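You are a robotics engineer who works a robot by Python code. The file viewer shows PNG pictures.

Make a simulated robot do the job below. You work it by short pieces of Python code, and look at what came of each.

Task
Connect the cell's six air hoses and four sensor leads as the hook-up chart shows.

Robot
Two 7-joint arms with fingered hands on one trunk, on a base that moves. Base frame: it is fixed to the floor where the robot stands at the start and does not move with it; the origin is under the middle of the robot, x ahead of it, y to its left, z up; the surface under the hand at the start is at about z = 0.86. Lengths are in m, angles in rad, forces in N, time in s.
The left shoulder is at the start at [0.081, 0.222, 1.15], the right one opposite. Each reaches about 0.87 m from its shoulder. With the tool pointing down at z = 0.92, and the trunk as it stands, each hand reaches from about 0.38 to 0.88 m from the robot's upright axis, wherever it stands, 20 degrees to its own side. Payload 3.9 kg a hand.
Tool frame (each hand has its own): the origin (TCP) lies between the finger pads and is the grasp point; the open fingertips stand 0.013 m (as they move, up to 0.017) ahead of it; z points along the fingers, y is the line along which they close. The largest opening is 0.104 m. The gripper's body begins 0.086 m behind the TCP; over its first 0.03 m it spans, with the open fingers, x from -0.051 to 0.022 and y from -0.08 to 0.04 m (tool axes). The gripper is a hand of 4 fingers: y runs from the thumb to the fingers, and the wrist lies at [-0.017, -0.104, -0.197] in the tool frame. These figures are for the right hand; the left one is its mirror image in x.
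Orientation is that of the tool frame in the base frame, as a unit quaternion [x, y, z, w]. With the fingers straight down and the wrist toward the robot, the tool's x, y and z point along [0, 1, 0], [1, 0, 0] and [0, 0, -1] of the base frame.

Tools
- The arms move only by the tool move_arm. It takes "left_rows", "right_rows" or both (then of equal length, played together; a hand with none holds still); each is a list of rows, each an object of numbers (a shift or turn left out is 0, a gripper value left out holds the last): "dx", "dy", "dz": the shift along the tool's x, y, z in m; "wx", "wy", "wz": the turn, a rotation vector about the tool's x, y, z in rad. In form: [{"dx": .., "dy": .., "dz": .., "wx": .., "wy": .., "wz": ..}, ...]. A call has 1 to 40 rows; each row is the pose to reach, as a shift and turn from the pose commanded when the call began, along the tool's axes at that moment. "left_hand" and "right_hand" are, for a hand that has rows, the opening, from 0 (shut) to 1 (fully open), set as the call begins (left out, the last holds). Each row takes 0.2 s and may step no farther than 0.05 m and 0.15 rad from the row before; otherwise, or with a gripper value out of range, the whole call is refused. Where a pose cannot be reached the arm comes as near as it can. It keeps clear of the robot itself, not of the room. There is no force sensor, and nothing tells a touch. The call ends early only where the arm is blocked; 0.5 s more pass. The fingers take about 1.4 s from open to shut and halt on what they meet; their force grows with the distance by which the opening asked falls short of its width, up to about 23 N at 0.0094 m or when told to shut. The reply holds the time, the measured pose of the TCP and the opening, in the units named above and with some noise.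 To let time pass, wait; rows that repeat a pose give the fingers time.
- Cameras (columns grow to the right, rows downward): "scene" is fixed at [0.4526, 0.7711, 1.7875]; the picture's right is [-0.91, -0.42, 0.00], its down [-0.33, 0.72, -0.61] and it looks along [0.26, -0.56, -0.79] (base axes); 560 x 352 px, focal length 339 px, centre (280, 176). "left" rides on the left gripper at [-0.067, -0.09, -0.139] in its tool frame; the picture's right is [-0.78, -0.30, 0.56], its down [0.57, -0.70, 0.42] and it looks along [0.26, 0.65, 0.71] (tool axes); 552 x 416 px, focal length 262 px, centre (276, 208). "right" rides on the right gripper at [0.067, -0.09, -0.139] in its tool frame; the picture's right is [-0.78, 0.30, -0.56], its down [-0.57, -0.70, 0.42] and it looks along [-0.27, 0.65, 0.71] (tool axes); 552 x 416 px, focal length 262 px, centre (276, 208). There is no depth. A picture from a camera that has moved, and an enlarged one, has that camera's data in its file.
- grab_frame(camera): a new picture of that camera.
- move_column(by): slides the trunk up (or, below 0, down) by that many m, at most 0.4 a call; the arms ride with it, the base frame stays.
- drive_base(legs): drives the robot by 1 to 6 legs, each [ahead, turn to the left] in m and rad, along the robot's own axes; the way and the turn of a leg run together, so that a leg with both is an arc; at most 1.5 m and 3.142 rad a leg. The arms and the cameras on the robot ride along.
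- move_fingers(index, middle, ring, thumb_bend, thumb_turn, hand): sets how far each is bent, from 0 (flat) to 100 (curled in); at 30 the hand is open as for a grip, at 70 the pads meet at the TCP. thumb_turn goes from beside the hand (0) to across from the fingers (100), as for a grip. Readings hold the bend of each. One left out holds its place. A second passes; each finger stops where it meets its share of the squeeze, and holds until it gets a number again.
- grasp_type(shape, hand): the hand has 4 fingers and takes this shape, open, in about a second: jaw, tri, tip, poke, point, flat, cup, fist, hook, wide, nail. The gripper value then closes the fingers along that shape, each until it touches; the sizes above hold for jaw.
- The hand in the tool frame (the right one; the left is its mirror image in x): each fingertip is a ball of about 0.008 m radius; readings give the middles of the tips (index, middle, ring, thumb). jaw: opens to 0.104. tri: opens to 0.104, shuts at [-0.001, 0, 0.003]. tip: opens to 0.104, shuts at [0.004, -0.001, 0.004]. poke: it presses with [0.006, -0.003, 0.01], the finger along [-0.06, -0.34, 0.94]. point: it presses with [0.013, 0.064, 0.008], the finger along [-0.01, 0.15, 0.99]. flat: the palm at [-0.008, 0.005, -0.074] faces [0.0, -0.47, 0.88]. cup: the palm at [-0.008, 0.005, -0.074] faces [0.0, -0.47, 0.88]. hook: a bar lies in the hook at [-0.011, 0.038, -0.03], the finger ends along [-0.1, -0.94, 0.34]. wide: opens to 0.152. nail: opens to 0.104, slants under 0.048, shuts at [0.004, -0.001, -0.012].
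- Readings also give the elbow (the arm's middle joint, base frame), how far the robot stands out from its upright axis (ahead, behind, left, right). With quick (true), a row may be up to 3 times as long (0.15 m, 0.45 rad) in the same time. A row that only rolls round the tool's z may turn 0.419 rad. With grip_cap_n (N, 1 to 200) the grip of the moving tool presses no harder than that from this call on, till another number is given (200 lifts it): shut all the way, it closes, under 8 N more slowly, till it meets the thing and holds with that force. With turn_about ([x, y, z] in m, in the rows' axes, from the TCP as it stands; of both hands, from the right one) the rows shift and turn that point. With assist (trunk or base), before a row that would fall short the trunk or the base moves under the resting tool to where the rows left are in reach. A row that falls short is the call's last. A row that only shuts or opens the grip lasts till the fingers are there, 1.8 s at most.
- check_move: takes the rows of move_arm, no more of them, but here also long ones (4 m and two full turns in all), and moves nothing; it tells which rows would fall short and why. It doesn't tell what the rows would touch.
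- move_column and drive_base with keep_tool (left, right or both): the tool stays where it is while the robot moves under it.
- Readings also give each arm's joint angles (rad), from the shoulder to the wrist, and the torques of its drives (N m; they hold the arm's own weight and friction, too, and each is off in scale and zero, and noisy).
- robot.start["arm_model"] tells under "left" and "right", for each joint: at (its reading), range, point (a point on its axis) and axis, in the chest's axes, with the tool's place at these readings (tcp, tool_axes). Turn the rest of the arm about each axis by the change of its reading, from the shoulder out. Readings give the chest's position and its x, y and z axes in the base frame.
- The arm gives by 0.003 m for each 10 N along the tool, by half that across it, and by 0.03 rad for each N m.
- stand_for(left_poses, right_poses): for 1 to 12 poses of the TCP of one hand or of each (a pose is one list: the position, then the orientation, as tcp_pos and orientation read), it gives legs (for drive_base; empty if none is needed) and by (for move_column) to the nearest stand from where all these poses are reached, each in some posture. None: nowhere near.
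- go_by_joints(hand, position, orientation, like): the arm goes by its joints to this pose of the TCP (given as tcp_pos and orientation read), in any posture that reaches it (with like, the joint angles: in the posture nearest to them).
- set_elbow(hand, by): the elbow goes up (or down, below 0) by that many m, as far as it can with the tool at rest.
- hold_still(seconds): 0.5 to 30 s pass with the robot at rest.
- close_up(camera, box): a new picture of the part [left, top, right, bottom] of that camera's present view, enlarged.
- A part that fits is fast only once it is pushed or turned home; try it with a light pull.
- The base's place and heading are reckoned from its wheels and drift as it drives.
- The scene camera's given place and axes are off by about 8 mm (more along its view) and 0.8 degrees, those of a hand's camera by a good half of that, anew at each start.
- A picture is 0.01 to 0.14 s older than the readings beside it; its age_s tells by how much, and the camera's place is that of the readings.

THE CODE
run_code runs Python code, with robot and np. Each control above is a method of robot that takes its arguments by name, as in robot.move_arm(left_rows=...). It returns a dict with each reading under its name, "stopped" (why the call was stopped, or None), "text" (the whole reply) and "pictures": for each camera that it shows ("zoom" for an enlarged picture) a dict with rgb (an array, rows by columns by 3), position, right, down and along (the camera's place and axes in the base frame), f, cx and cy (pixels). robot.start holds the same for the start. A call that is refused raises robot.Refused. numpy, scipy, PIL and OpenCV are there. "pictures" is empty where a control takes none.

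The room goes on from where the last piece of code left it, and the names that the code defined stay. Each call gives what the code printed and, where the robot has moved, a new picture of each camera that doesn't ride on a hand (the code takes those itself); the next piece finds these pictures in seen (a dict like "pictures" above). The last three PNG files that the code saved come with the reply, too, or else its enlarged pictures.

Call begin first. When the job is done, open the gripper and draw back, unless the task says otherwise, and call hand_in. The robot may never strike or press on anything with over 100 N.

Request:
begin()

```text
The code runs in /workdir/runs/start0.
clock: 0.0
left_tcp_pos: [0.4703, 0.3842, 1.2097]
left_orientation: [0.707, 0.707, 0.0, 0.0]
left_gripper_width: 0.1038
left_shape: jaw
left_bend: [30.0, 30.0, 30.0, 30.0, 98.0]
left_fingertips: [[-0.0121, 0.059, 0.0025], [0.0108, 0.0598, 0.0043], [0.0344, 0.0599, -0.0009], [0.0002, -0.0605, 0.0007]]
left_joint angles: [0.567, 1.288, 0.365, 2.084, 1.382, -1.957, 0.557]
left_joint torques: [9.55, 10.56, 5.32, -0.89, -0.8, 0.83, 0.04]
left_elbow: [0.1875, 0.4884, 1.1161]
right_tcp_pos: [0.5041, -0.03, 1.2409]
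right_orientation: [0.707, 0.707, 0.0, 0.0]
right_gripper_width: 0.1034
right_shape: jaw
right_bend: [30.0, 30.0, 30.0, 30.0, 98.0]
right_fingertips: [[0.0117, 0.0597, 0.0025], [-0.0109, 0.0604, 0.0038], [-0.0351, 0.0587, 0.0001], [-0.0001, -0.0603, 0.0008]]
right_joint angles: [1.791, 0.948, -0.867, 1.614, -1.761, 1.81, -2.138]
right_joint torques: [15.52, 3.33, 8.07, -2.93, 0.15, -0.53, -0.09]
right_elbow: [0.3201, -0.3426, 1.288]
trunk travel left (down, up): [-0.6, 0.34]
robot x, y, heading: [0.0025, 0.0008, 0.0]
stands out: [0.582, 0.235, 0.569, 0.42]
chest position: [-0.0002, -0.0, 1.1462]
chest axes: [[1.0, 0.0, -0.0002], [0.0, 1.0, -0.0001], [0.0002, 0.0001, 1.0]]
at 0 s; pictures: scene
```

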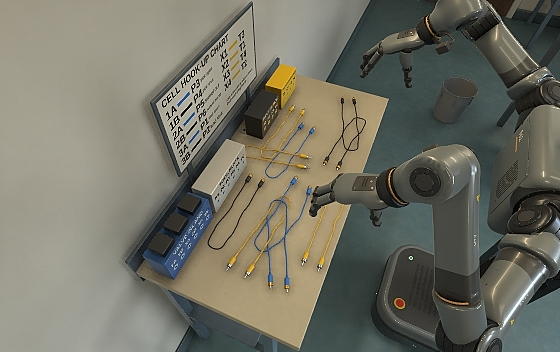

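```python
from PIL import Image
import json
print(robot.start.keys())
print(robot.start['arm_model'])
def save(p,name,scale=1):
    im=Image.fromarray(np.asarray(p['rgb']).astype(np.uint8))
    if scale!=1: im=im.resize((int(im.width*scale),int(im.height*scale)),Image.LANCZOS)
    im.save(name)
r=robot.close_up(camera='scene',box=[140,0,290,180]); print(r['text']); save(r['pictures']['zoom'],'a.png')
r=robot.grab_frame(camera='left'); save(r['pictures']['left'],'l.png',2)
r=robot.grab_frame(camera='right'); save(r['pictures']['right'],'r.png',2)
print({k:v for k,v in r['pictures']['right'].items() if k!='rgb'})
```

```text
dict_keys(['stopped', 'text', 'clock', 'left_tcp_pos', 'left_orientation', 'left_gripper_width', 'left_shape', 'left_bend', 'left_fingertips', 'left_joint angles', 'left_joint torques', 'left_elbow', 'right_tcp_pos', 'right_orientation', 'right_gripper_width', 'right_shape', 'right_bend', 'right_fingertips', 'right_joint angles', 'right_joint torques', 'right_elbow', 'trunk travel left (down, up)', 'robot x, y, heading', 'stands out', 'chest position', 'chest axes', 'pictures', 'arm_model'])
{'left': {'at': [0.5681, 1.28718, 0.36408, 2.08445, 1.383, -1.95739, 0.55728], 'range': [[-1.15192, 2.96706], [-0.40143, 2.56563], [-2.56563, 2.56563], [0.03491, 2.51327], [-2.86234, 2.86234], [-2.00713, 2.00713], [-3.00197, 3.00197]], 'point': [[0.0698, 0.1534, 0.0001], [0.0809, 0.222, 0.0032], [0.1066, 0.303, -0.0139], [0.1853, 0.4912, -0.0306], [0.2459, 0.4614, 0.0601], [0.3648, 0.4002, 0.2591], [0.3979, 0.4002, 0.2152]], 'axis': [[0.0001, -0.9553, -0.2956], [0.8428, -0.1591, 0.5141], [-0.2965, -0.9345, 0.197], [0.7198, -0.3542, -0.597], [-0.4009, 0.4899, -0.7741], [-0.4223, -0.8487, -0.3184], [-0.6018, -0.0001, 0.7986]], 'slides': [False, False, False, False,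 False, False, False], 'tcp': [0.4693, 0.3834, 0.0626], 'tool_axes': [[-0.0001, 1.0, 0.0], [1.0, 0.0001, 0.0], [0.0, 0.0, -1.0]]}, 'right': {'at': [1.79018, 0.94859, -0.86813, 1.61513, -1.76034, 1.80938, -2.13803], 'range': [[-1.15192, 2.96706], [-0.40143, 2.56563], [-2.56563, 2.56563], [0.03491, 2.51327], [-2.86234, 2.86234], [-2.00713, 2.00713], [-3.00197, 3.00197]], 'point': [[0.0698, -0.1537, 0.0001], [0.0898, -0.2158, 0.024], [0.1573, -0.2614, 0.0538], [0.324, -0.3441, 0.139], [0.3775, -0.2693, 0.2047], [0.3996, -0.0463, 0.2901], [0.4327, -0.0463, 0.2462]], 'axis': [[-0.0001, -0.9554, 0.2954], [0.2177, -0.2883, -0.9324], [0.7778, -0.5259, 0.3442], [-0.5472, -0.2971, 0.7825], [0.2744, 0.8196, 0.503], [-0.6735, 0.5372, -0.5078], [0.6021, 0.0, -0.7984]], 'slides': [False, False, False, False, False, False, False], 'tcp': [0.5041, -0.0295, 0.0936], 'tool_axes': [[-0.0001, 1.0, 0.0], [1.0, 0.0001, 0.0003], [0.0003, 0.0, -1.0]]}}
1.96 times; it has an f, cx and cy of its own
{'position': array([0.4146, 0.0377, 1.3819]), 'right': array([ 0.2968, -0.7752,  0.5576]), 'down': array([-0.7016, -0.5731, -0.4235]), 'along': array([ 0.6479, -0.2654, -0.7139]), 'f': 261.6, 'cx': 276.0, 'cy': 208.0, 'age_s': 0.02}
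at 0 s; pictures: a.png, l.png, r.png
```

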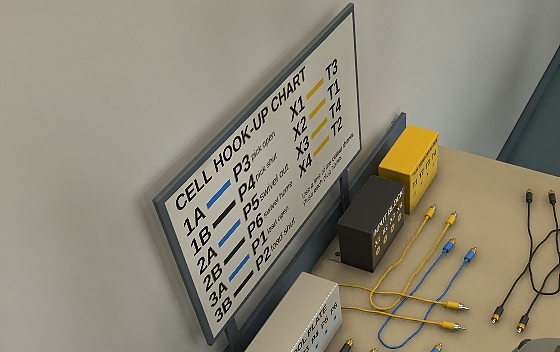

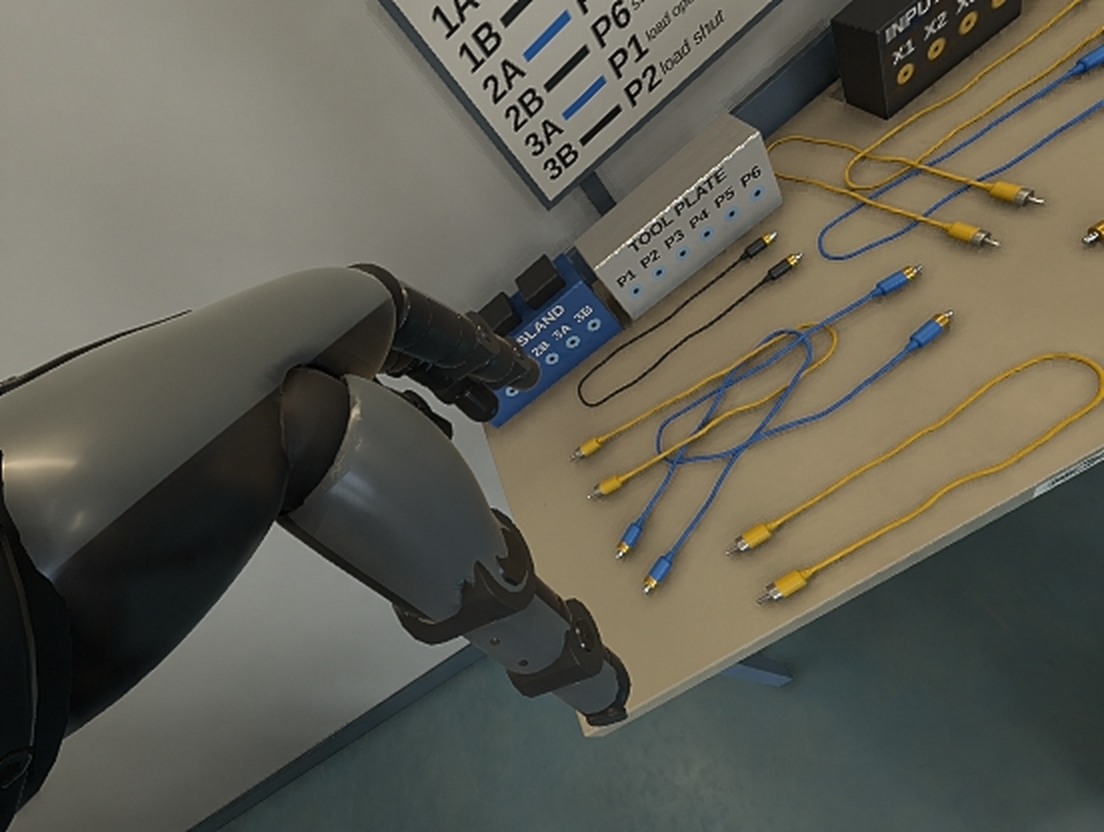

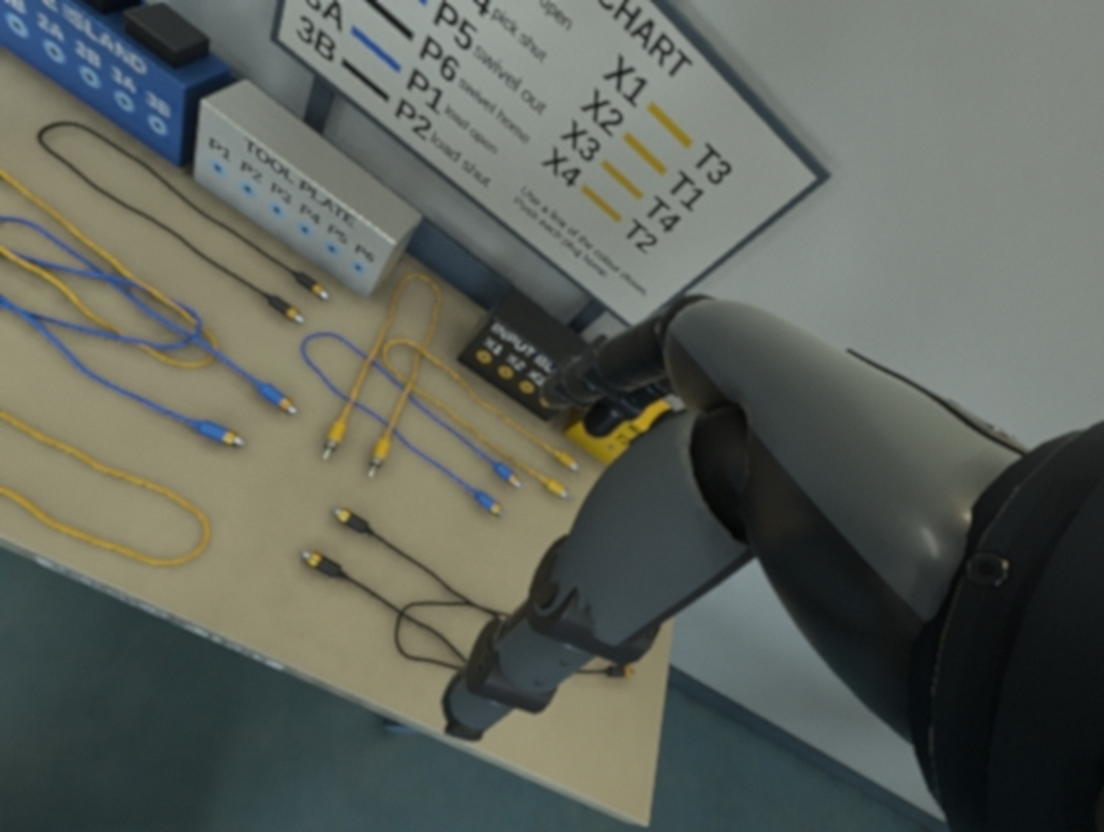

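```python
def zoom(cam,box,name=None,scale=2):
    r=robot.close_up(camera=cam,box=list(box)); p=r['pictures']['zoom']
    if name: save(p,name,scale)
    return p
p=zoom('scene',[140,20,280,108],'a.png'); print({k:v for k,v in p.items() if k!='rgb'})
p=zoom('scene',[130,160,340,300],'b.png')
p=zoom('scene',[210,60,400,190],'c.png')
```

```text
{'position': array([0.4526, 0.7711, 1.7875]), 'right': array([-0.9083, -0.4182,  0.    ]), 'down': array([-0.3309,  0.7186, -0.6117]), 'along': array([ 0.2558, -0.5556, -0.7911]), 'f': 1354.6, 'cx': 560.0, 'cy': 624.0, 'age_s': 0.021}
at 0 s; pictures: a.png, b.png, c.png
```

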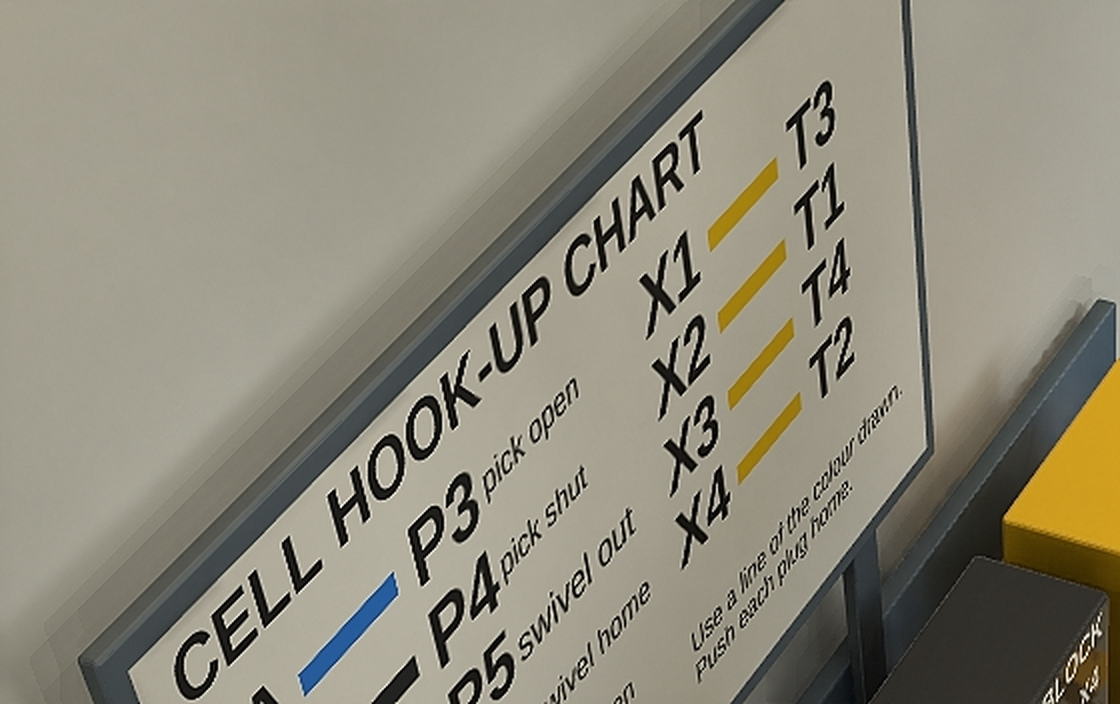

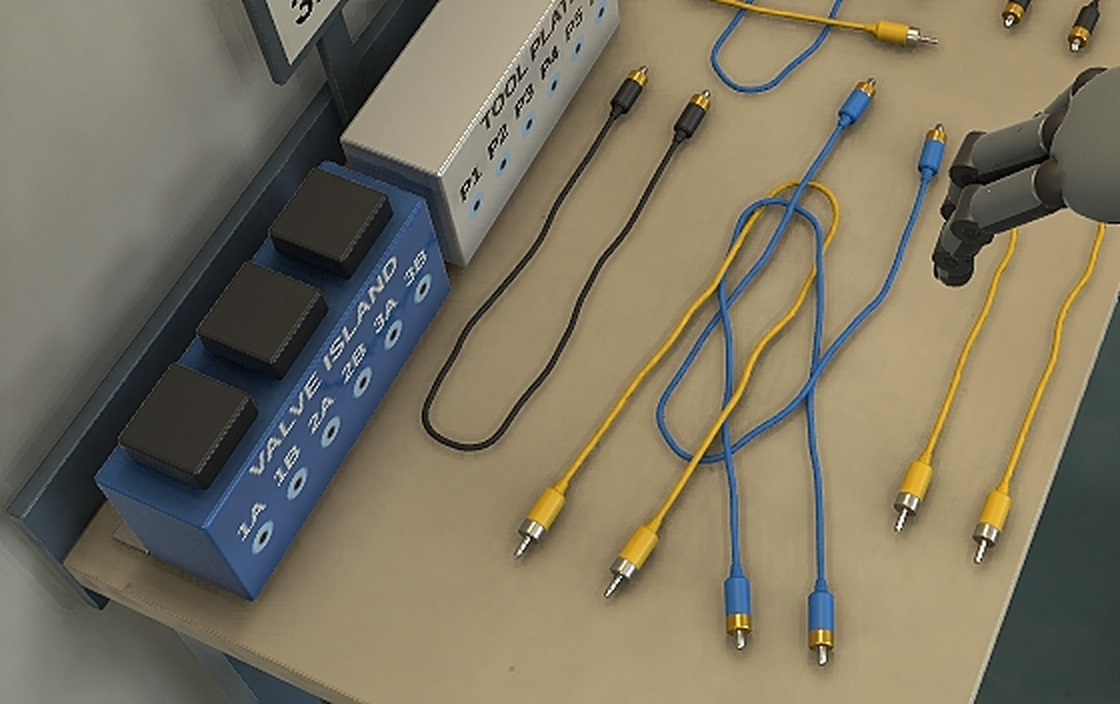

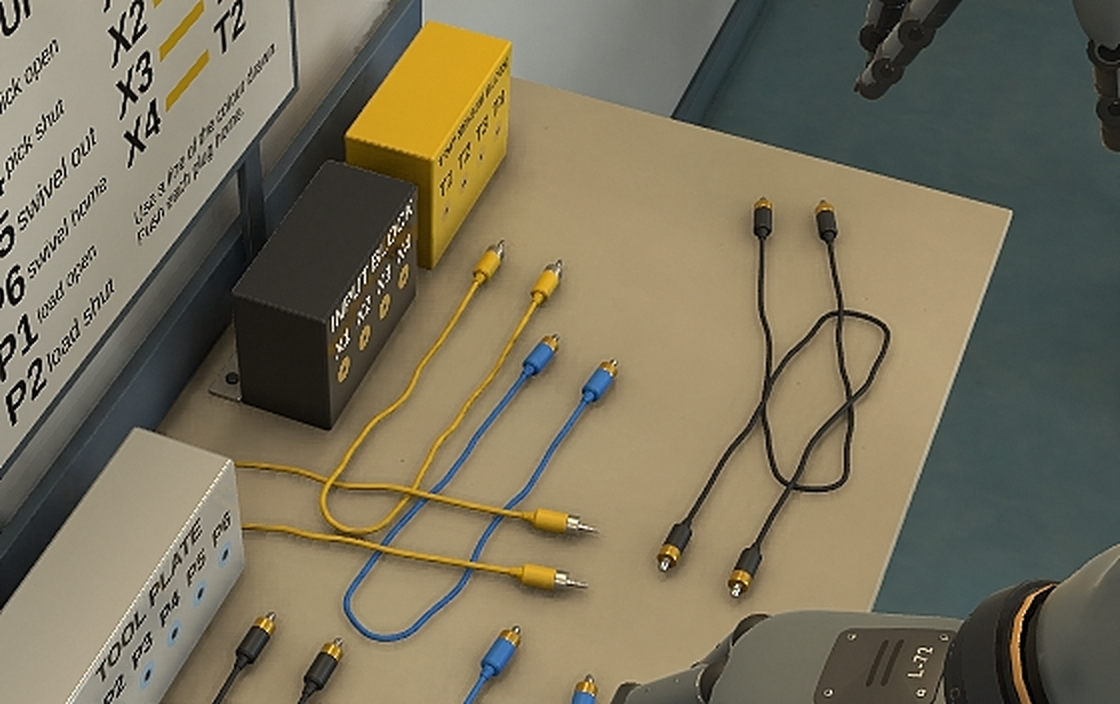

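```python
import cv2
from scipy.spatial.transform import Rotation as Rot
def ray(p,u,v):
    d=np.array(p['along'])+np.array(p['right'])*(u-p['cx'])/p['f']+np.array(p['down'])*(v-p['cy'])/p['f']
    return np.array(p['position']),d/np.linalg.norm(d)
def onz(p,u,v,z):
    o,d=ray(p,u,v); return o+d*(z-o[2])/d[2]
def proj(p,X):
    X=np.asarray(X)-np.array(p['position'])
    z=X@np.array(p['along'])
    return np.stack([p['cx']+p['f']*(X@np.array(p['right']))/z, p['cy']+p['f']*(X@np.array(p['down']))/z],-1)
def ortho(ps,z,x0,x1,y0,y1,res=0.001,grid=0.05):
    # image: up = +x, left = +y
    xs=np.arange(x1,x0,-res); ys=np.arange(y1,y0,-res)
    X,Y=np.meshgrid(xs,ys,indexing='ij')
    P=np.stack([X,Y,np.full_like(X,z)],-1)
    out=np.zeros(X.shape+(3,),np.uint8)
    for p in ps:
        uv=proj(p,P).astype(np.float32)-0.5
        im=np.asarray(p['rgb']).astype(np.uint8)
        w=cv2.remap(im,uv[...,0],uv[...,1],cv2.INTER_CUBIC)
        m=(uv[...,0]>1)&(uv[...,1]>1)&(uv[...,0]<im.shape[1]-2)&(uv[...,1]<im.shape[0]-2)
        out[m]=w[m]
    if grid:
        for x in np.arange(np.ceil(x0/grid)*grid,x1,grid):
            i=int(round((x1-x)/res)); 
            ov=out.copy(); cv2.line(ov,(0,i),(out.shape[1],i),(255,255,255),1); out=cv2.addWeighted(ov,0.25,out,0.75,0)
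            cv2.putText(out,'%.2f'%x,(2,i-2),0,0.4,(255,0,0),1)
        for y in np.arange(np.ceil(y0/grid)*grid,y1,grid):
            j=int(round((y1-y)/res))
            ov=out.copy(); cv2.line(ov,(j,0),(j,out.shape[0]),(255,255,255),1); out=cv2.addWeighted(ov,0.25,out,0.75,0)
            cv2.putText(out,'%.2f'%y,(j+2,12),0,0.4,(255,0,0),1)
    return out
def scene_tiles():
    return [zoom('scene',b) for b in ([230,60,400,167],[190,120,360,227],[130,180,300,287],[200,180,370,287],[130,245,330,352])]
T0=scene_tiles()
o=ortho(T0,0.866,0.3,0.95,-0.6,0.65)
Image.fromarray(o).save('a.png')
```

```text
at 0 s; pictures: a.png
```

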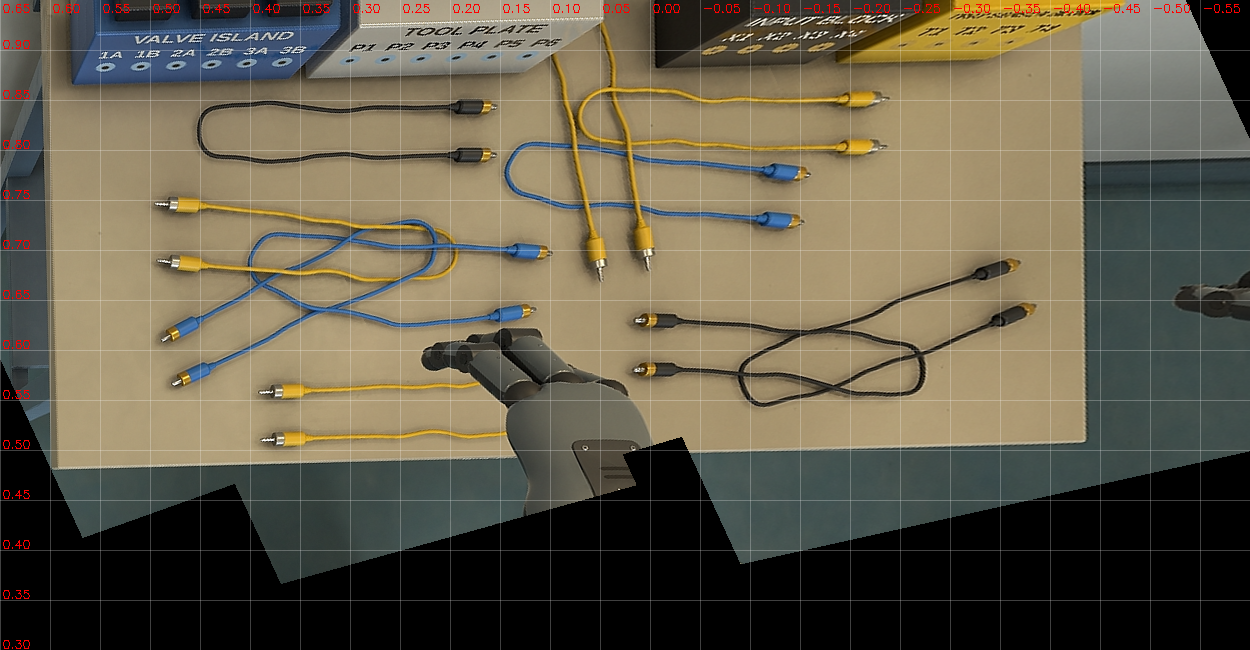

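```python
import datetime,time
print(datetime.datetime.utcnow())
r=robot.grab_frame(camera='left'); print(r.keys())
for sh in ['tri','tip','nail']:
    r=robot.grasp_type(shape=sh,hand='left'); print(sh,r['left_bend'],r['left_fingertips'],r['left_gripper_width'])
    for g in [0.4,0.25,0.15,0.0]:
        r=robot.move_arm(left_rows=[{}]*3,left_hand=g); print('  ',g,r['left_bend'],r['left_fingertips'],r['left_gripper_width'],r['clock'])
        if g==0.15:
            save(robot.grab_frame(camera='left')['pictures']['left'],sh+'.png',2)
print(r.keys(), r['pictures'].keys())
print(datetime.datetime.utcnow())
```

```text
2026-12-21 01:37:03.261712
dict_keys(['stopped', 'text', 'taken', 'pictures'])
tri [30.0, 30.0, 92.0, 30.0, 98.0] [[-0.0121, 0.059, 0.0025], [0.0108, 0.0598, 0.0043], [0.0303, -0.0082, -0.0484], [0.0002, -0.0605, 0.0007]] 0.1039
   0.4 [55.0, 54.0, 95.0, 55.0, 100.0] [[-0.0087, 0.028, 0.0036], [0.0115, 0.0281, 0.0045], [0.0308, -0.0066, -0.0544], [-0.0004, -0.0283, 0.0035]] 0.0396 2.9
   0.25 [60.0, 60.0, 95.0, 61.0, 100.0] [[-0.009, 0.0196, 0.0037], [0.0109, 0.0211, 0.0033], [0.0308, -0.0066, -0.0544], [0.0003, -0.0201, 0.0026]] 0.0245 4.0
   0.15 [64.0, 65.0, 95.0, 64.0, 100.0] [[-0.0079, 0.0154, 0.0043], [0.0112, 0.015, 0.0036], [0.0308, -0.0066, -0.0544], [-0.0004, -0.0152, 0.0017]] 0.0157 5.5
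   0.0 [71.0, 72.0, 98.0, 73.0, 100.0] [[-0.0068, 0.0039, 0.0037], [0.0113, 0.0011, 0.0021], [0.0305, -0.0073, -0.0584], [0.0004, -0.0031, 0.001]] 0.0 7.2
tip [33.0, 92.0, 95.0, 33.0, 99.0] [[-0.0122, 0.057, 0.0023], [0.011, -0.0044, -0.0424], [0.0303, -0.0071, -0.0536], [-0.0008, -0.0512, 0.0043]] 0.0926
   0.4 [55.0, 93.0, 95.0, 56.0, 100.0] [[-0.0098, 0.0286, 0.004], [0.0111, -0.003, -0.0464], [0.0303, -0.0071, -0.0536], [0.0002, -0.0293, 0.0032]] 0.0412 10.0
   0.25 [61.0, 93.0, 95.0, 62.0, 100.0] [[-0.0082, 0.0196, 0.0051], [0.0112, -0.0039, -0.0468], [0.0303, -0.0071, -0.0536], [-0.0001, -0.021, 0.003]] 0.0215 11.5
   0.15 [64.0, 93.0, 95.0, 64.0, 100.0] [[-0.0084, 0.0146, 0.0039], [0.0112, -0.0039, -0.0468], [0.0303, -0.0071, -0.0536], [-0.0006, -0.0169, 0.0025]] 0.0143 12.7
   0.0 [74.0, 96.0, 98.0, 73.0, 100.0] [[-0.0065, -0.0075, 0.0], [0.0114, -0.0041, -0.0498], [0.0299, -0.0065, -0.0573], [0.0051, 0.002, -0.0008]] 0.0 14.2
nail [33.0, 93.0, 95.0, 36.0, 99.0] [[-0.0127, 0.0568, 0.003], [0.0105, -0.0025, -0.0459], [0.03, -0.0072, -0.0537], [0.0018, -0.0528, 0.0029]] 0.0912
   0.4 [65.0, 93.0, 95.0, 43.0, 100.0] [[-0.0101, 0.0273, -0.0122], [0.0113, -0.0031, -0.0467], [0.03, -0.0072, -0.0537], [-0.0006, -0.029, -0.0127]] 0.0412 17.1
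   0.25 [71.0, 93.0, 95.0, 50.0, 100.0] [[-0.0085, 0.0189, -0.0107], [0.0107, -0.0029, -0.0448], [0.0296, -0.0079, -0.0533], [-0.0008, -0.0218, -0.0129]] 0.0251 18.7
   0.15 [73.0, 93.0, 95.0, 50.0, 100.0] [[-0.0079, 0.0139, -0.0119], [0.011, -0.0034, -0.0452], [0.0302, -0.0069, -0.0541], [-0.0012, -0.0156, -0.0135]] 0.0142 20.1
   0.0 [77.0, 96.0, 99.0, 56.0, 100.0] [[-0.0068, 0.001, -0.0123], [0.0103, -0.0029, -0.0515], [0.0298, -0.0069, -0.0593], [-0.0003, -0.0049, -0.0156]] 0.0 21.8
dict_keys(['stopped', 'text', 'clock', 'left_tcp_pos', 'left_orientation', 'left_gripper_width', 'left_shape', 'left_bend', 'left_fingertips', 'left_joint angles', 'left_joint torques', 'left_elbow', 'right_tcp_pos', 'right_orientation', 'right_gripper_width', 'right_shape', 'right_bend', 'right_fingertips', 'right_joint angles', 'right_joint torques', 'right_elbow', "left joints allow a turn about the tool's z of", 'trunk travel left (down, up)', 'robot x, y, heading', 'stands out', 'chest position', 'chest axes', 'pictures']) dict_keys([])
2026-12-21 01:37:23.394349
at 22 s; pictures: scene, tri.png, tip.png, nail.png
```

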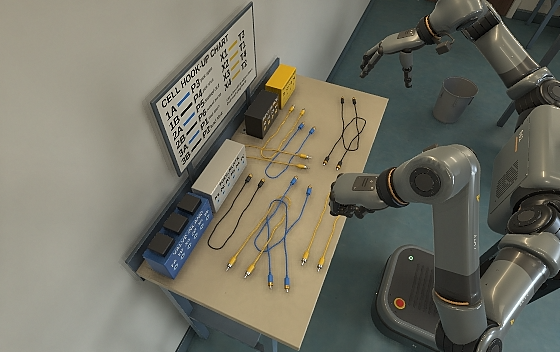

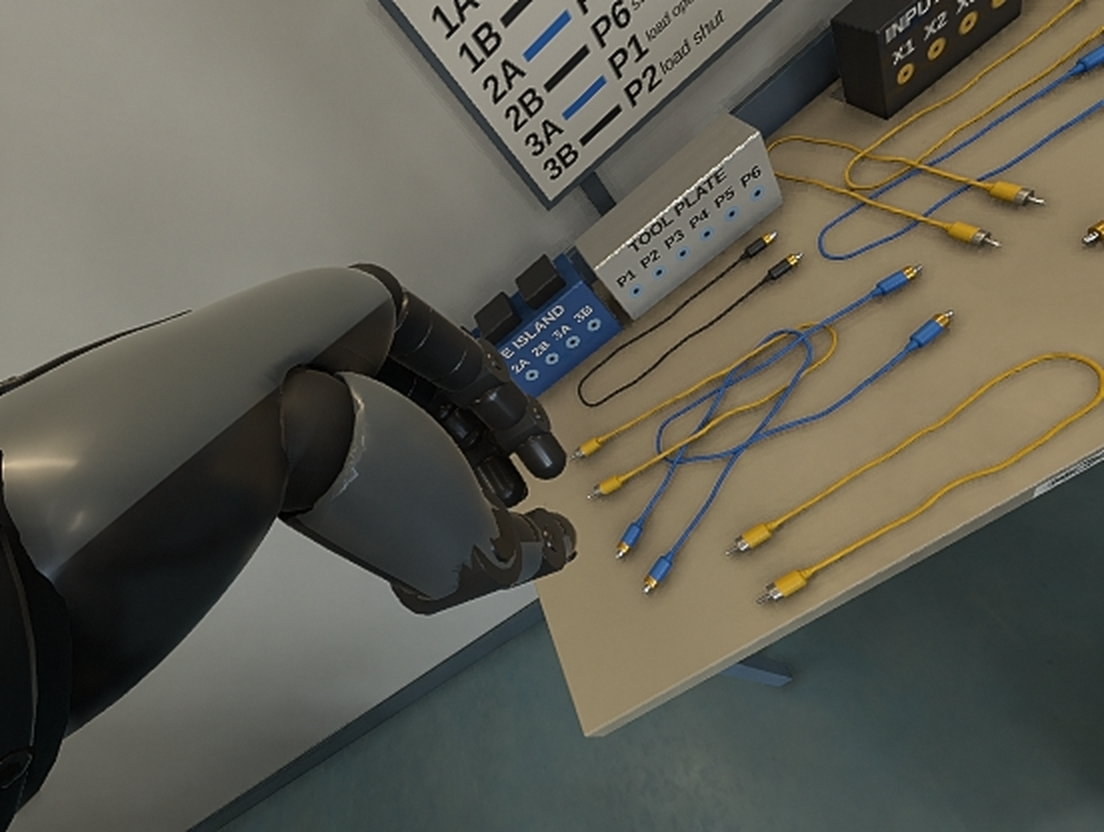

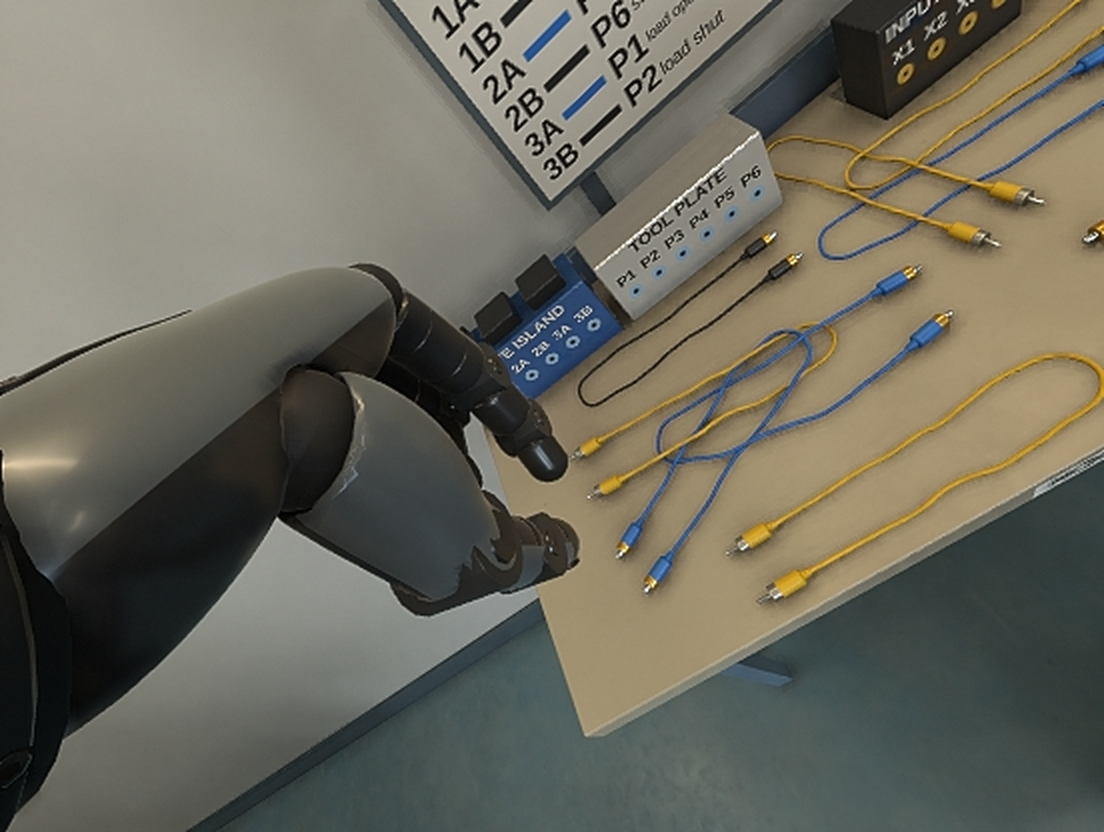

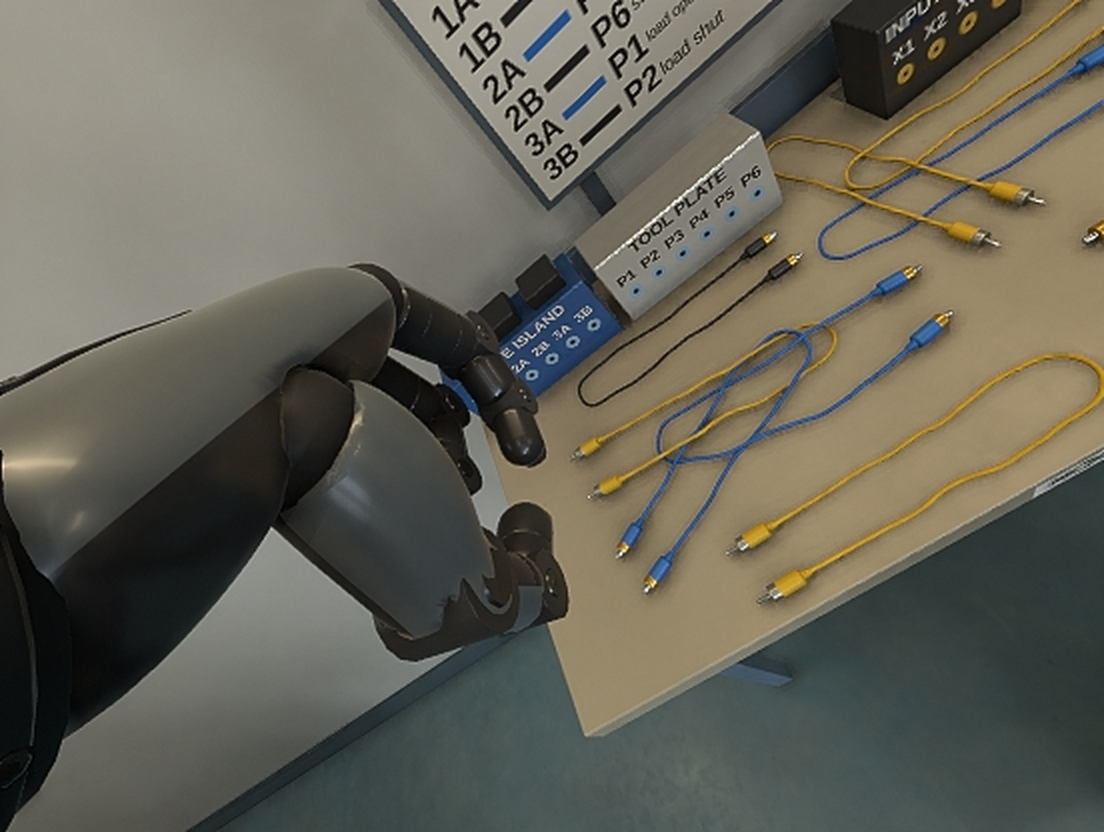

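```python
src='''
import numpy as np, cv2, time
from PIL import Image
from scipy.spatial.transform import Rotation as Rot
from scipy.optimize import least_squares
AM=robot.start['arm_model']
def fk(h,q,full=False):
    m=AM[h]; R=np.eye(3); t=np.zeros(3); pts=[]
    for i in range(7):
        a=np.array(m['axis'][i]); a=a/np.linalg.norm(a); p=np.array(m['point'][i])
        pts.append(R@p+t)
        Ri=cv2.Rodrigues(a*(q[i]-m['at'][i]))[0]
        t=R@(p-Ri@p)+t; R=R@Ri
    P=R@np.array(m['tcp'])+t; RT=R@np.array(m['tool_axes']).T
    return (P,RT,pts) if full else (P,RT)
def unit(v):
    v=np.asarray(v,float); return v/np.linalg.norm(v)
def rv(R): return Rot.from_matrix(R).as_rotvec()
def Rv(v): return Rot.from_rotvec(v).as_matrix()
def Rz(a): return Rv([0,0,a])
'''
exec(src)
S={}
def upd(r):
    if 'left_tcp_pos' in r: S.clear(); S.update(r)
    return r
def pose(h,r=None):
    r=r or S
    return np.array(r[h+'_tcp_pos']),Rot.from_quat(r[h+'_orientation']).as_matrix()
upd(robot.grasp_type(shape='tri',hand='left'))
L=[]
for i in range(8):
    upd(robot.hold_still(seconds=0.5))
    L.append(list(S['left_tcp_pos'])+list(S['left_orientation'])+list(S['robot x, y, heading'])+list(S['chest position']))
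np.set_printoptions(precision=4,suppress=True,linewidth=160)
print(np.array(L)); print(np.std(L,0))
for i in range(4):
    p=robot.grab_frame(camera='left')['pictures']['left']; print(p['position'],p['right'],p['along'])
P,R=pose('left'); print(R.T@(p['position']-P), R.T@p['right'],R.T@p['down'],R.T@p['along'])
print(fk('left',S['left_joint angles'])[0]+S['chest position'],P)
print(S['text'])
```

```text
[[ 0.4703  0.3842  1.2098  0.707   0.707   0.      0.      0.0025  0.0008  0.     -0.0002 -0.      1.1462]
 [ 0.4703  0.3843  1.2098  0.707   0.707   0.      0.      0.0025  0.0008  0.     -0.0002 -0.      1.1462]
 [ 0.4703  0.3843  1.2097  0.707   0.707   0.      0.      0.0025  0.0008  0.     -0.0002 -0.      1.1462]
 [ 0.4703  0.3843  1.2098  0.707   0.707   0.      0.      0.0025  0.0008  0.     -0.0002 -0.      1.1462]
 [ 0.4703  0.3843  1.2098  0.707   0.707   0.      0.      0.0025  0.0008  0.     -0.0002 -0.      1.1462]
 [ 0.4703  0.3842  1.2098  0.707   0.707   0.      0.      0.0025  0.0008  0.     -0.0002 -0.      1.1462]
 [ 0.4703  0.3843  1.2098  0.707   0.707   0.      0.      0.0025  0.0008  0.     -0.0002 -0.      1.1462]
 [ 0.4703  0.3843  1.2098  0.707   0.707   0.      0.      0.0025  0.0008  0.     -0.0002 -0.      1.1462]]
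[0. 0. 0. 0. 0. 0. 0. 0. 0. 0. 0. 0. 0.]
[0.3803 0.3167 1.3489] [-0.297  -0.7758 -0.5567] [ 0.6475  0.2649 -0.7145]
[0.3803 0.3167 1.3489] [-0.297  -0.7758 -0.5567] [ 0.6475  0.2649 -0.7145]
[0.3803 0.3167 1.3489] [-0.297  -0.7758 -0.5567] [ 0.6475  0.2649 -0.7145]
[0.3803 0.3167 1.3489] [-0.297  -0.7758 -0.5567] [ 0.6475  0.2649 -0.7145]
[-0.0676 -0.09   -0.1391] [-0.7758 -0.297   0.5567] [ 0.5726 -0.7019  0.4237] [0.2649 0.6475 0.7145]
[0.4691 0.3837 1.2097] [0.4703 0.3843 1.2098]
clock: 28.9
left_tcp_pos: [0.4703, 0.3843, 1.2098]
left_orientation: [0.707, 0.707, 0.0, 0.0]
left_gripper_width: 0.104
left_shape: tri
left_bend: [30.0, 30.0, 95.0, 34.0, 98.0]
left_fingertips: [[-0.0115, 0.0585, 0.003], [0.0109, 0.0601, 0.0041], [0.0295, -0.0069, -0.0539], [-0.0005, -0.0598, 0.0004]]
left_joint angles: [0.569, 1.288, 0.365, 2.084, 1.382, -1.957, 0.557]
left_joint torques: [9.43, 10.91, 4.82, -0.79, -0.88, 0.69, 0.05]
left_elbow: [0.1863, 0.4878, 1.1137]
right_tcp_pos: [0.5041, -0.03, 1.2409]
right_orientation: [0.707, 0.707, 0.0, 0.0]
right_gripper_width: 0.1034
right_shape: jaw
right_bend: [30.0, 30.0, 30.0, 30.0, 98.0]
right_fingertips: [[0.0117, 0.0597, 0.0025], [-0.0109, 0.0604, 0.0038], [-0.0351, 0.0587, 0.0001], [-0.0001, -0.0603, 0.0008]]
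right_joint angles: [1.791, 0.948, -0.867, 1.614, -1.761, 1.81, -2.138]
right_joint torques: [16.13, 4.14, 8.66, -2.59, 0.1, -0.56, -0.13]
right_elbow: [0.3201, -0.3426, 1.288]
trunk travel left (down, up): [-0.6, 0.34]
robot x, y, heading: [0.0025, 0.0008, 0.0]
stands out: [0.582, 0.235, 0.569, 0.42]
chest position: [-0.0002, -0.0, 1.1462]
chest axes: [[1.0, 0.0, -0.0002], [0.0, 1.0, -0.0001], [0.0002, 0.0001, 1.0]]
at 29 s; pictures: scene
```

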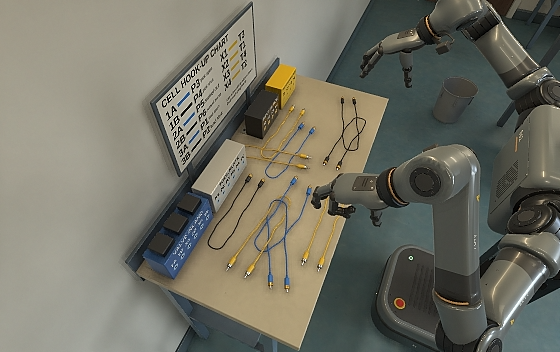

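```python
CMD={h:pose(h) for h in ('left','right')}
def sync(h=None):
    for k in ([h] if h else ['left','right']): CMD[k]=pose(k)
def mkrows(h,wps,step=0.04,rstep=0.12,start=None):
    P0,R0=start or CMD[h]; rows=[]; Pp,Rp=P0,R0
    for (P,R) in wps:
        P=np.asarray(P,float); R=Rp if R is None else R
        w=rv(Rp.T@R)
        n=max(1,int(np.ceil(max(np.linalg.norm(P-Pp)/step,np.linalg.norm(w)/rstep)-1e-6)))
        for i in range(1,n+1):
            Pi=Pp+(P-Pp)*i/n; Ri=Rp@Rv(w*i/n)
            rows.append((Pi,Ri))
        Pp,Rp=P,R
    return rows
def torows(poses,start):
    P0,R0=start; out=[]
    for P,R in poses:
        d=R0.T@(P-P0); w=rv(R0.T@R)
        out.append(dict(zip(['dx','dy','dz','wx','wy','wz'],[float(x) for x in list(d)+list(w)])))
    return out
def path(h,wps,step=0.04,rstep=0.12,g=None,cap=None,hold=0,verbose=True,**kw):
    ps=mkrows(h,wps,step,rstep); ps+= [ps[-1]]*hold
    while ps:
        # keep each call's total turn under 2.5 rad
        n=0
        while n<min(40,len(ps)) and np.linalg.norm(rv(CMD[h][1].T@ps[n][1]))<2.5: n+=1
        ch,ps=ps[:n],ps[n:]
        a={h+'_rows':torows(ch,CMD[h])}
        if g is not None: a[h+'_hand']=g
        if cap is not None: a['grip_cap_n']=cap
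        a.update(kw)
        r=upd(robot.move_arm(**a)); g=None
        CMD[h]=ch[-1]
        P,R=pose(h); e=P-CMD[h][0]; er=np.linalg.norm(rv(R.T@CMD[h][1]))
        if r['stopped']:
            print('STOPPED',h,r['stopped'],'err',e,er); sync(h); return False
        if np.linalg.norm(e)>0.004 or er>0.03: print('off',h,e,er)
    return True
def goto(h,P,R=None,**kw): return path(h,[(P,R)],**kw)
def grip(h,g,cap=None,n=2):
    a={h+'_rows':[{}]*n,h+'_hand':g}
    if cap: a['grip_cap_n']=cap
    r=upd(robot.move_arm(**a)); return r[h+'_gripper_width']
def chk(h,wps,step=0.04,rstep=0.12):
    ps=mkrows(h,wps,step,rstep)
    r=robot.check_move(**{h+'_rows':torows(ps[:40],CMD[h])}); return r['text']
def gj(h,P,R,like=None):
    a=dict(hand=h,position=[float(x) for x in P],orientation=[float(x) for x in Rot.from_matrix(R).as_quat()])
    if like is not None: a['like']=[float(x) for x in like]
    r=upd(robot.go_by_joints(**a)); 
    if r['stopped']: print('STOPPED',r['stopped']); sync(h); return False
    CMD[h]=(np.asarray(P,float),R); return True
RD=np.array([[0,1,0],[1,0,0],[0,0,-1.]]).T
P,R=CMD['left']
R1=Rv([np.radians(50),0,0])@RD
print(R1)
print(chk('left',[(np.array([0.55,0.45,1.2]),R1)]))
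```

```text
[[ 0.      1.      0.    ]
 [ 0.6428  0.      0.766 ]
 [ 0.766   0.     -0.6428]]
every row is in reach
left fingertips at the last pose, as now bent (base frame): [[0.608, 0.444, 1.189], [0.609, 0.459, 1.206], [0.542, 0.427, 1.258], [0.489, 0.45, 1.199]]
at 29 s; pictures: scene
```

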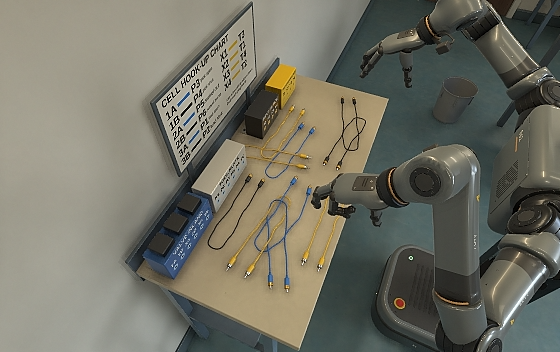

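```python
goto('left',[0.55,0.45,1.2],R1)
SC=robot.grab_frame(camera='scene')['pictures']['scene']
def zoomat(cam,X,half,name=None,scale=2,base=None):
    p=base or robot.grab_frame(camera=cam)['pictures'][cam]
    u,v=proj(p,X); H,W=p['rgb'].shape[:2]
    hw=half; hh=half*H/W
    u=np.clip(u,hw,W-hw); v=np.clip(v,hh,H-hh)
    return zoom(cam,[float(u-hw),float(v-hh),float(u+hw),float(v+hh)],name,scale)
grip('left',0.16,n=6)
P,R=pose('left')
def axes_on(p,P,R,name,scale=2):
    im=cv2.resize(np.asarray(p['rgb']).astype(np.uint8),None,fx=scale,fy=scale,interpolation=cv2.INTER_CUBIC)
    for i,c in enumerate([(255,0,0),(0,255,0),(0,0,255)]):
        a=proj(p,P)*scale; b=proj(p,P+0.02*R[:,i])*scale
        cv2.line(im,tuple(a.astype(int)),tuple(b.astype(int)),c,1)
    Image.fromarray(im).save(name)
p=zoomat('scene',P-0.04*R[:,2],55); axes_on(p,P,R,'a.png')
upd(robot.grasp_type(shape='tip',hand='left')); grip('left',0.16,n=6)
p=zoomat('scene',P-0.04*R[:,2],55); axes_on(p,P,R,'b.png')
goto('left',P,R@Rv([0,np.radians(-80),0]))
P,R=pose('left')
upd(robot.grasp_type(shape='tri',hand='left')); grip('left',0.16,n=6)
p=zoomat('scene',P-0.04*R[:,2],55); axes_on(p,P,R,'c.png')
```

```text
at 44 s; pictures: scene, a.png, b.png, c.png
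```

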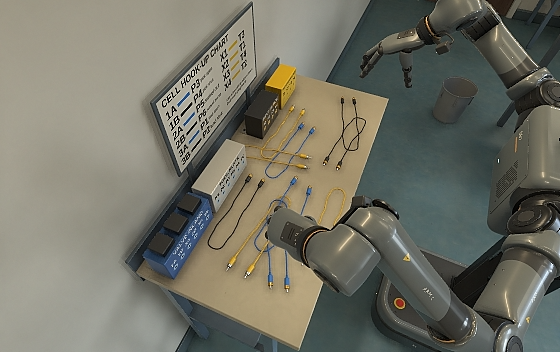

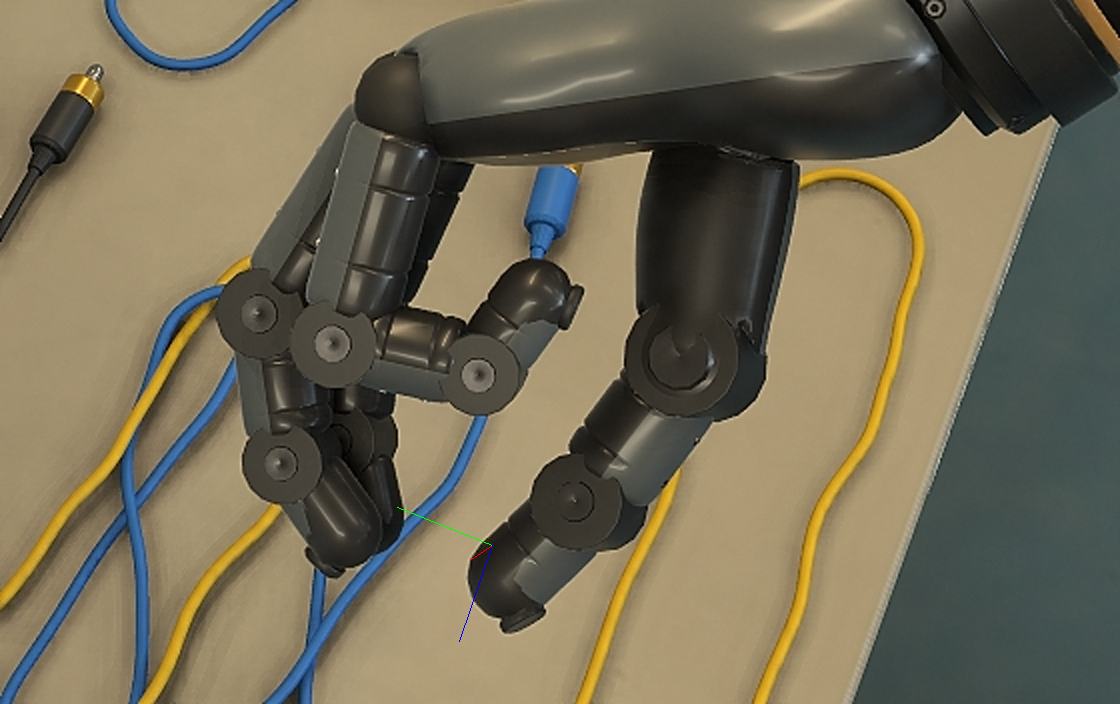

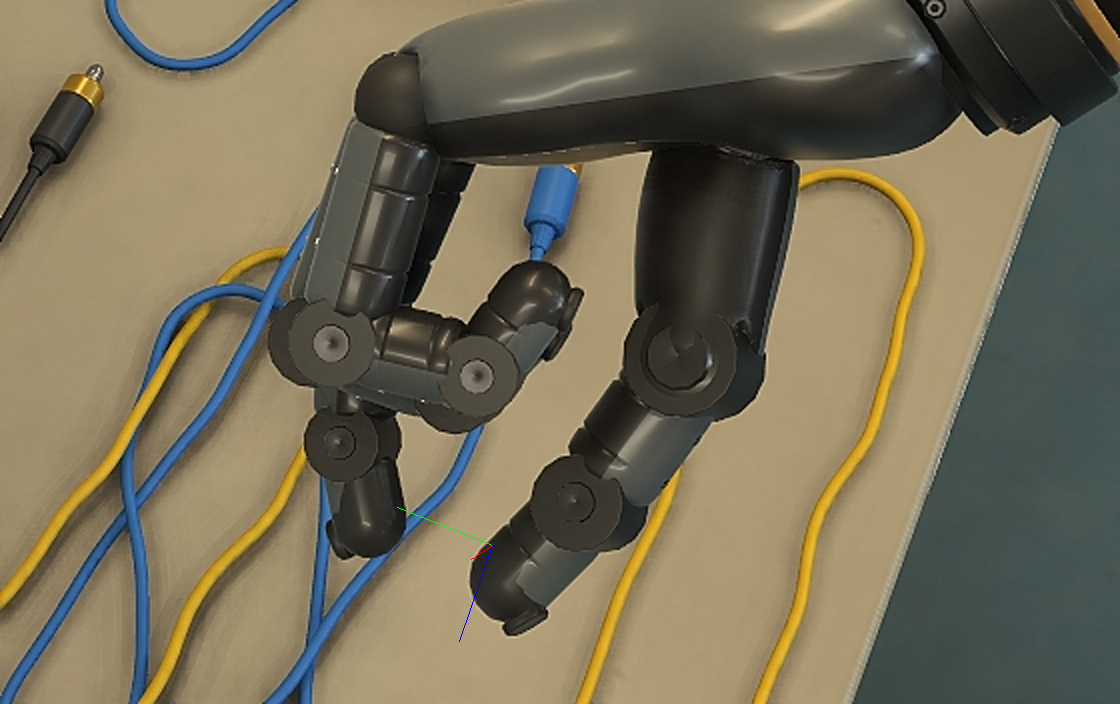

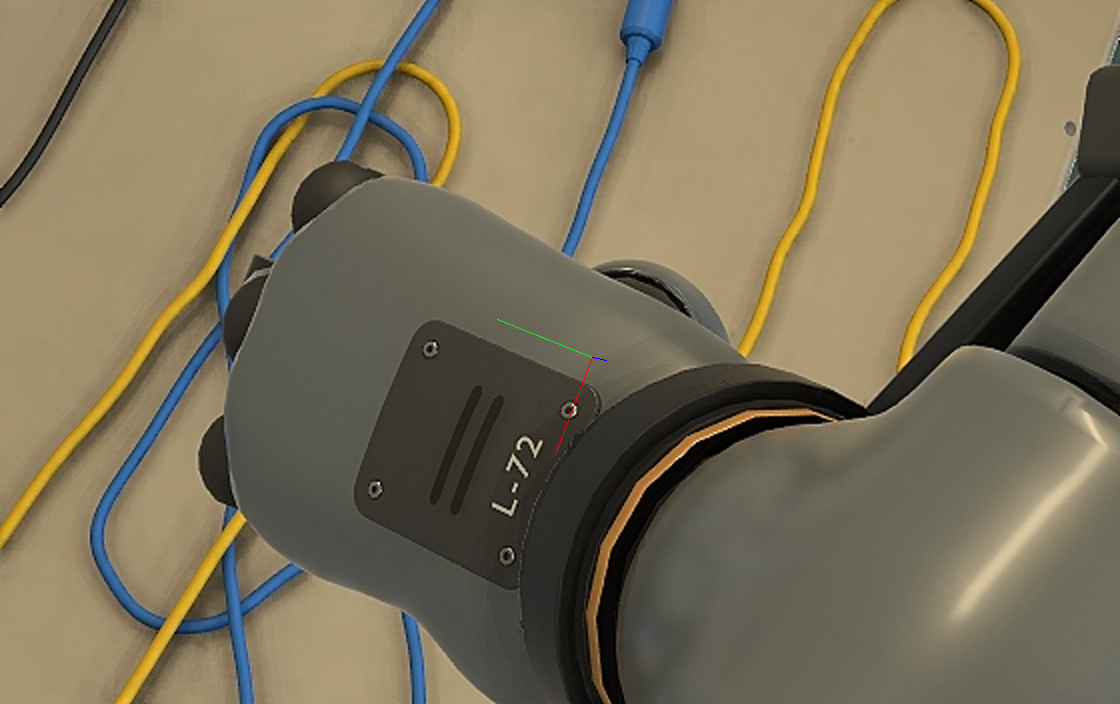

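```python
P,R=CMD['left']
Rl=Rz(np.radians(-35))@RD
wp=[(np.array([0.45,0.45,1.1]),RD),(np.array([0.36,0.36,1.0]),Rl)]
print(chk('left',wp))
path('left',wp)
p=robot.grab_frame(camera='left')['pictures']['left']; save(p,'a.png',2); print(p['position'],p['along'])
print(S['left_joint angles'],S['left_elbow'],S['stands out'])
print(onz(SC,375,300,0.25),onz(SC,385,265,0.25),onz(SC,372,315,0.1))
```

```text
every row is in reach
left fingertips at the last pose, as now bent (base frame): [[0.368, 0.343, 0.996], [0.379, 0.359, 0.996], [0.371, 0.388, 1.054], [0.345, 0.369, 0.997]]
[0.2494 0.3567 1.1368] [ 0.6822 -0.1542 -0.7147]
[-0.585, 1.04, 0.874, 2.512, 1.649, -1.408, -0.169] [-0.0331, 0.4761, 1.0461] [0.582, 0.235, 0.547, 0.419]
[0.2705 0.1505 0.25  ] [ 0.2703 -0.0307  0.25  ] [0.2472 0.1652 0.1   ]
at 48 s; pictures: scene, a.png
```

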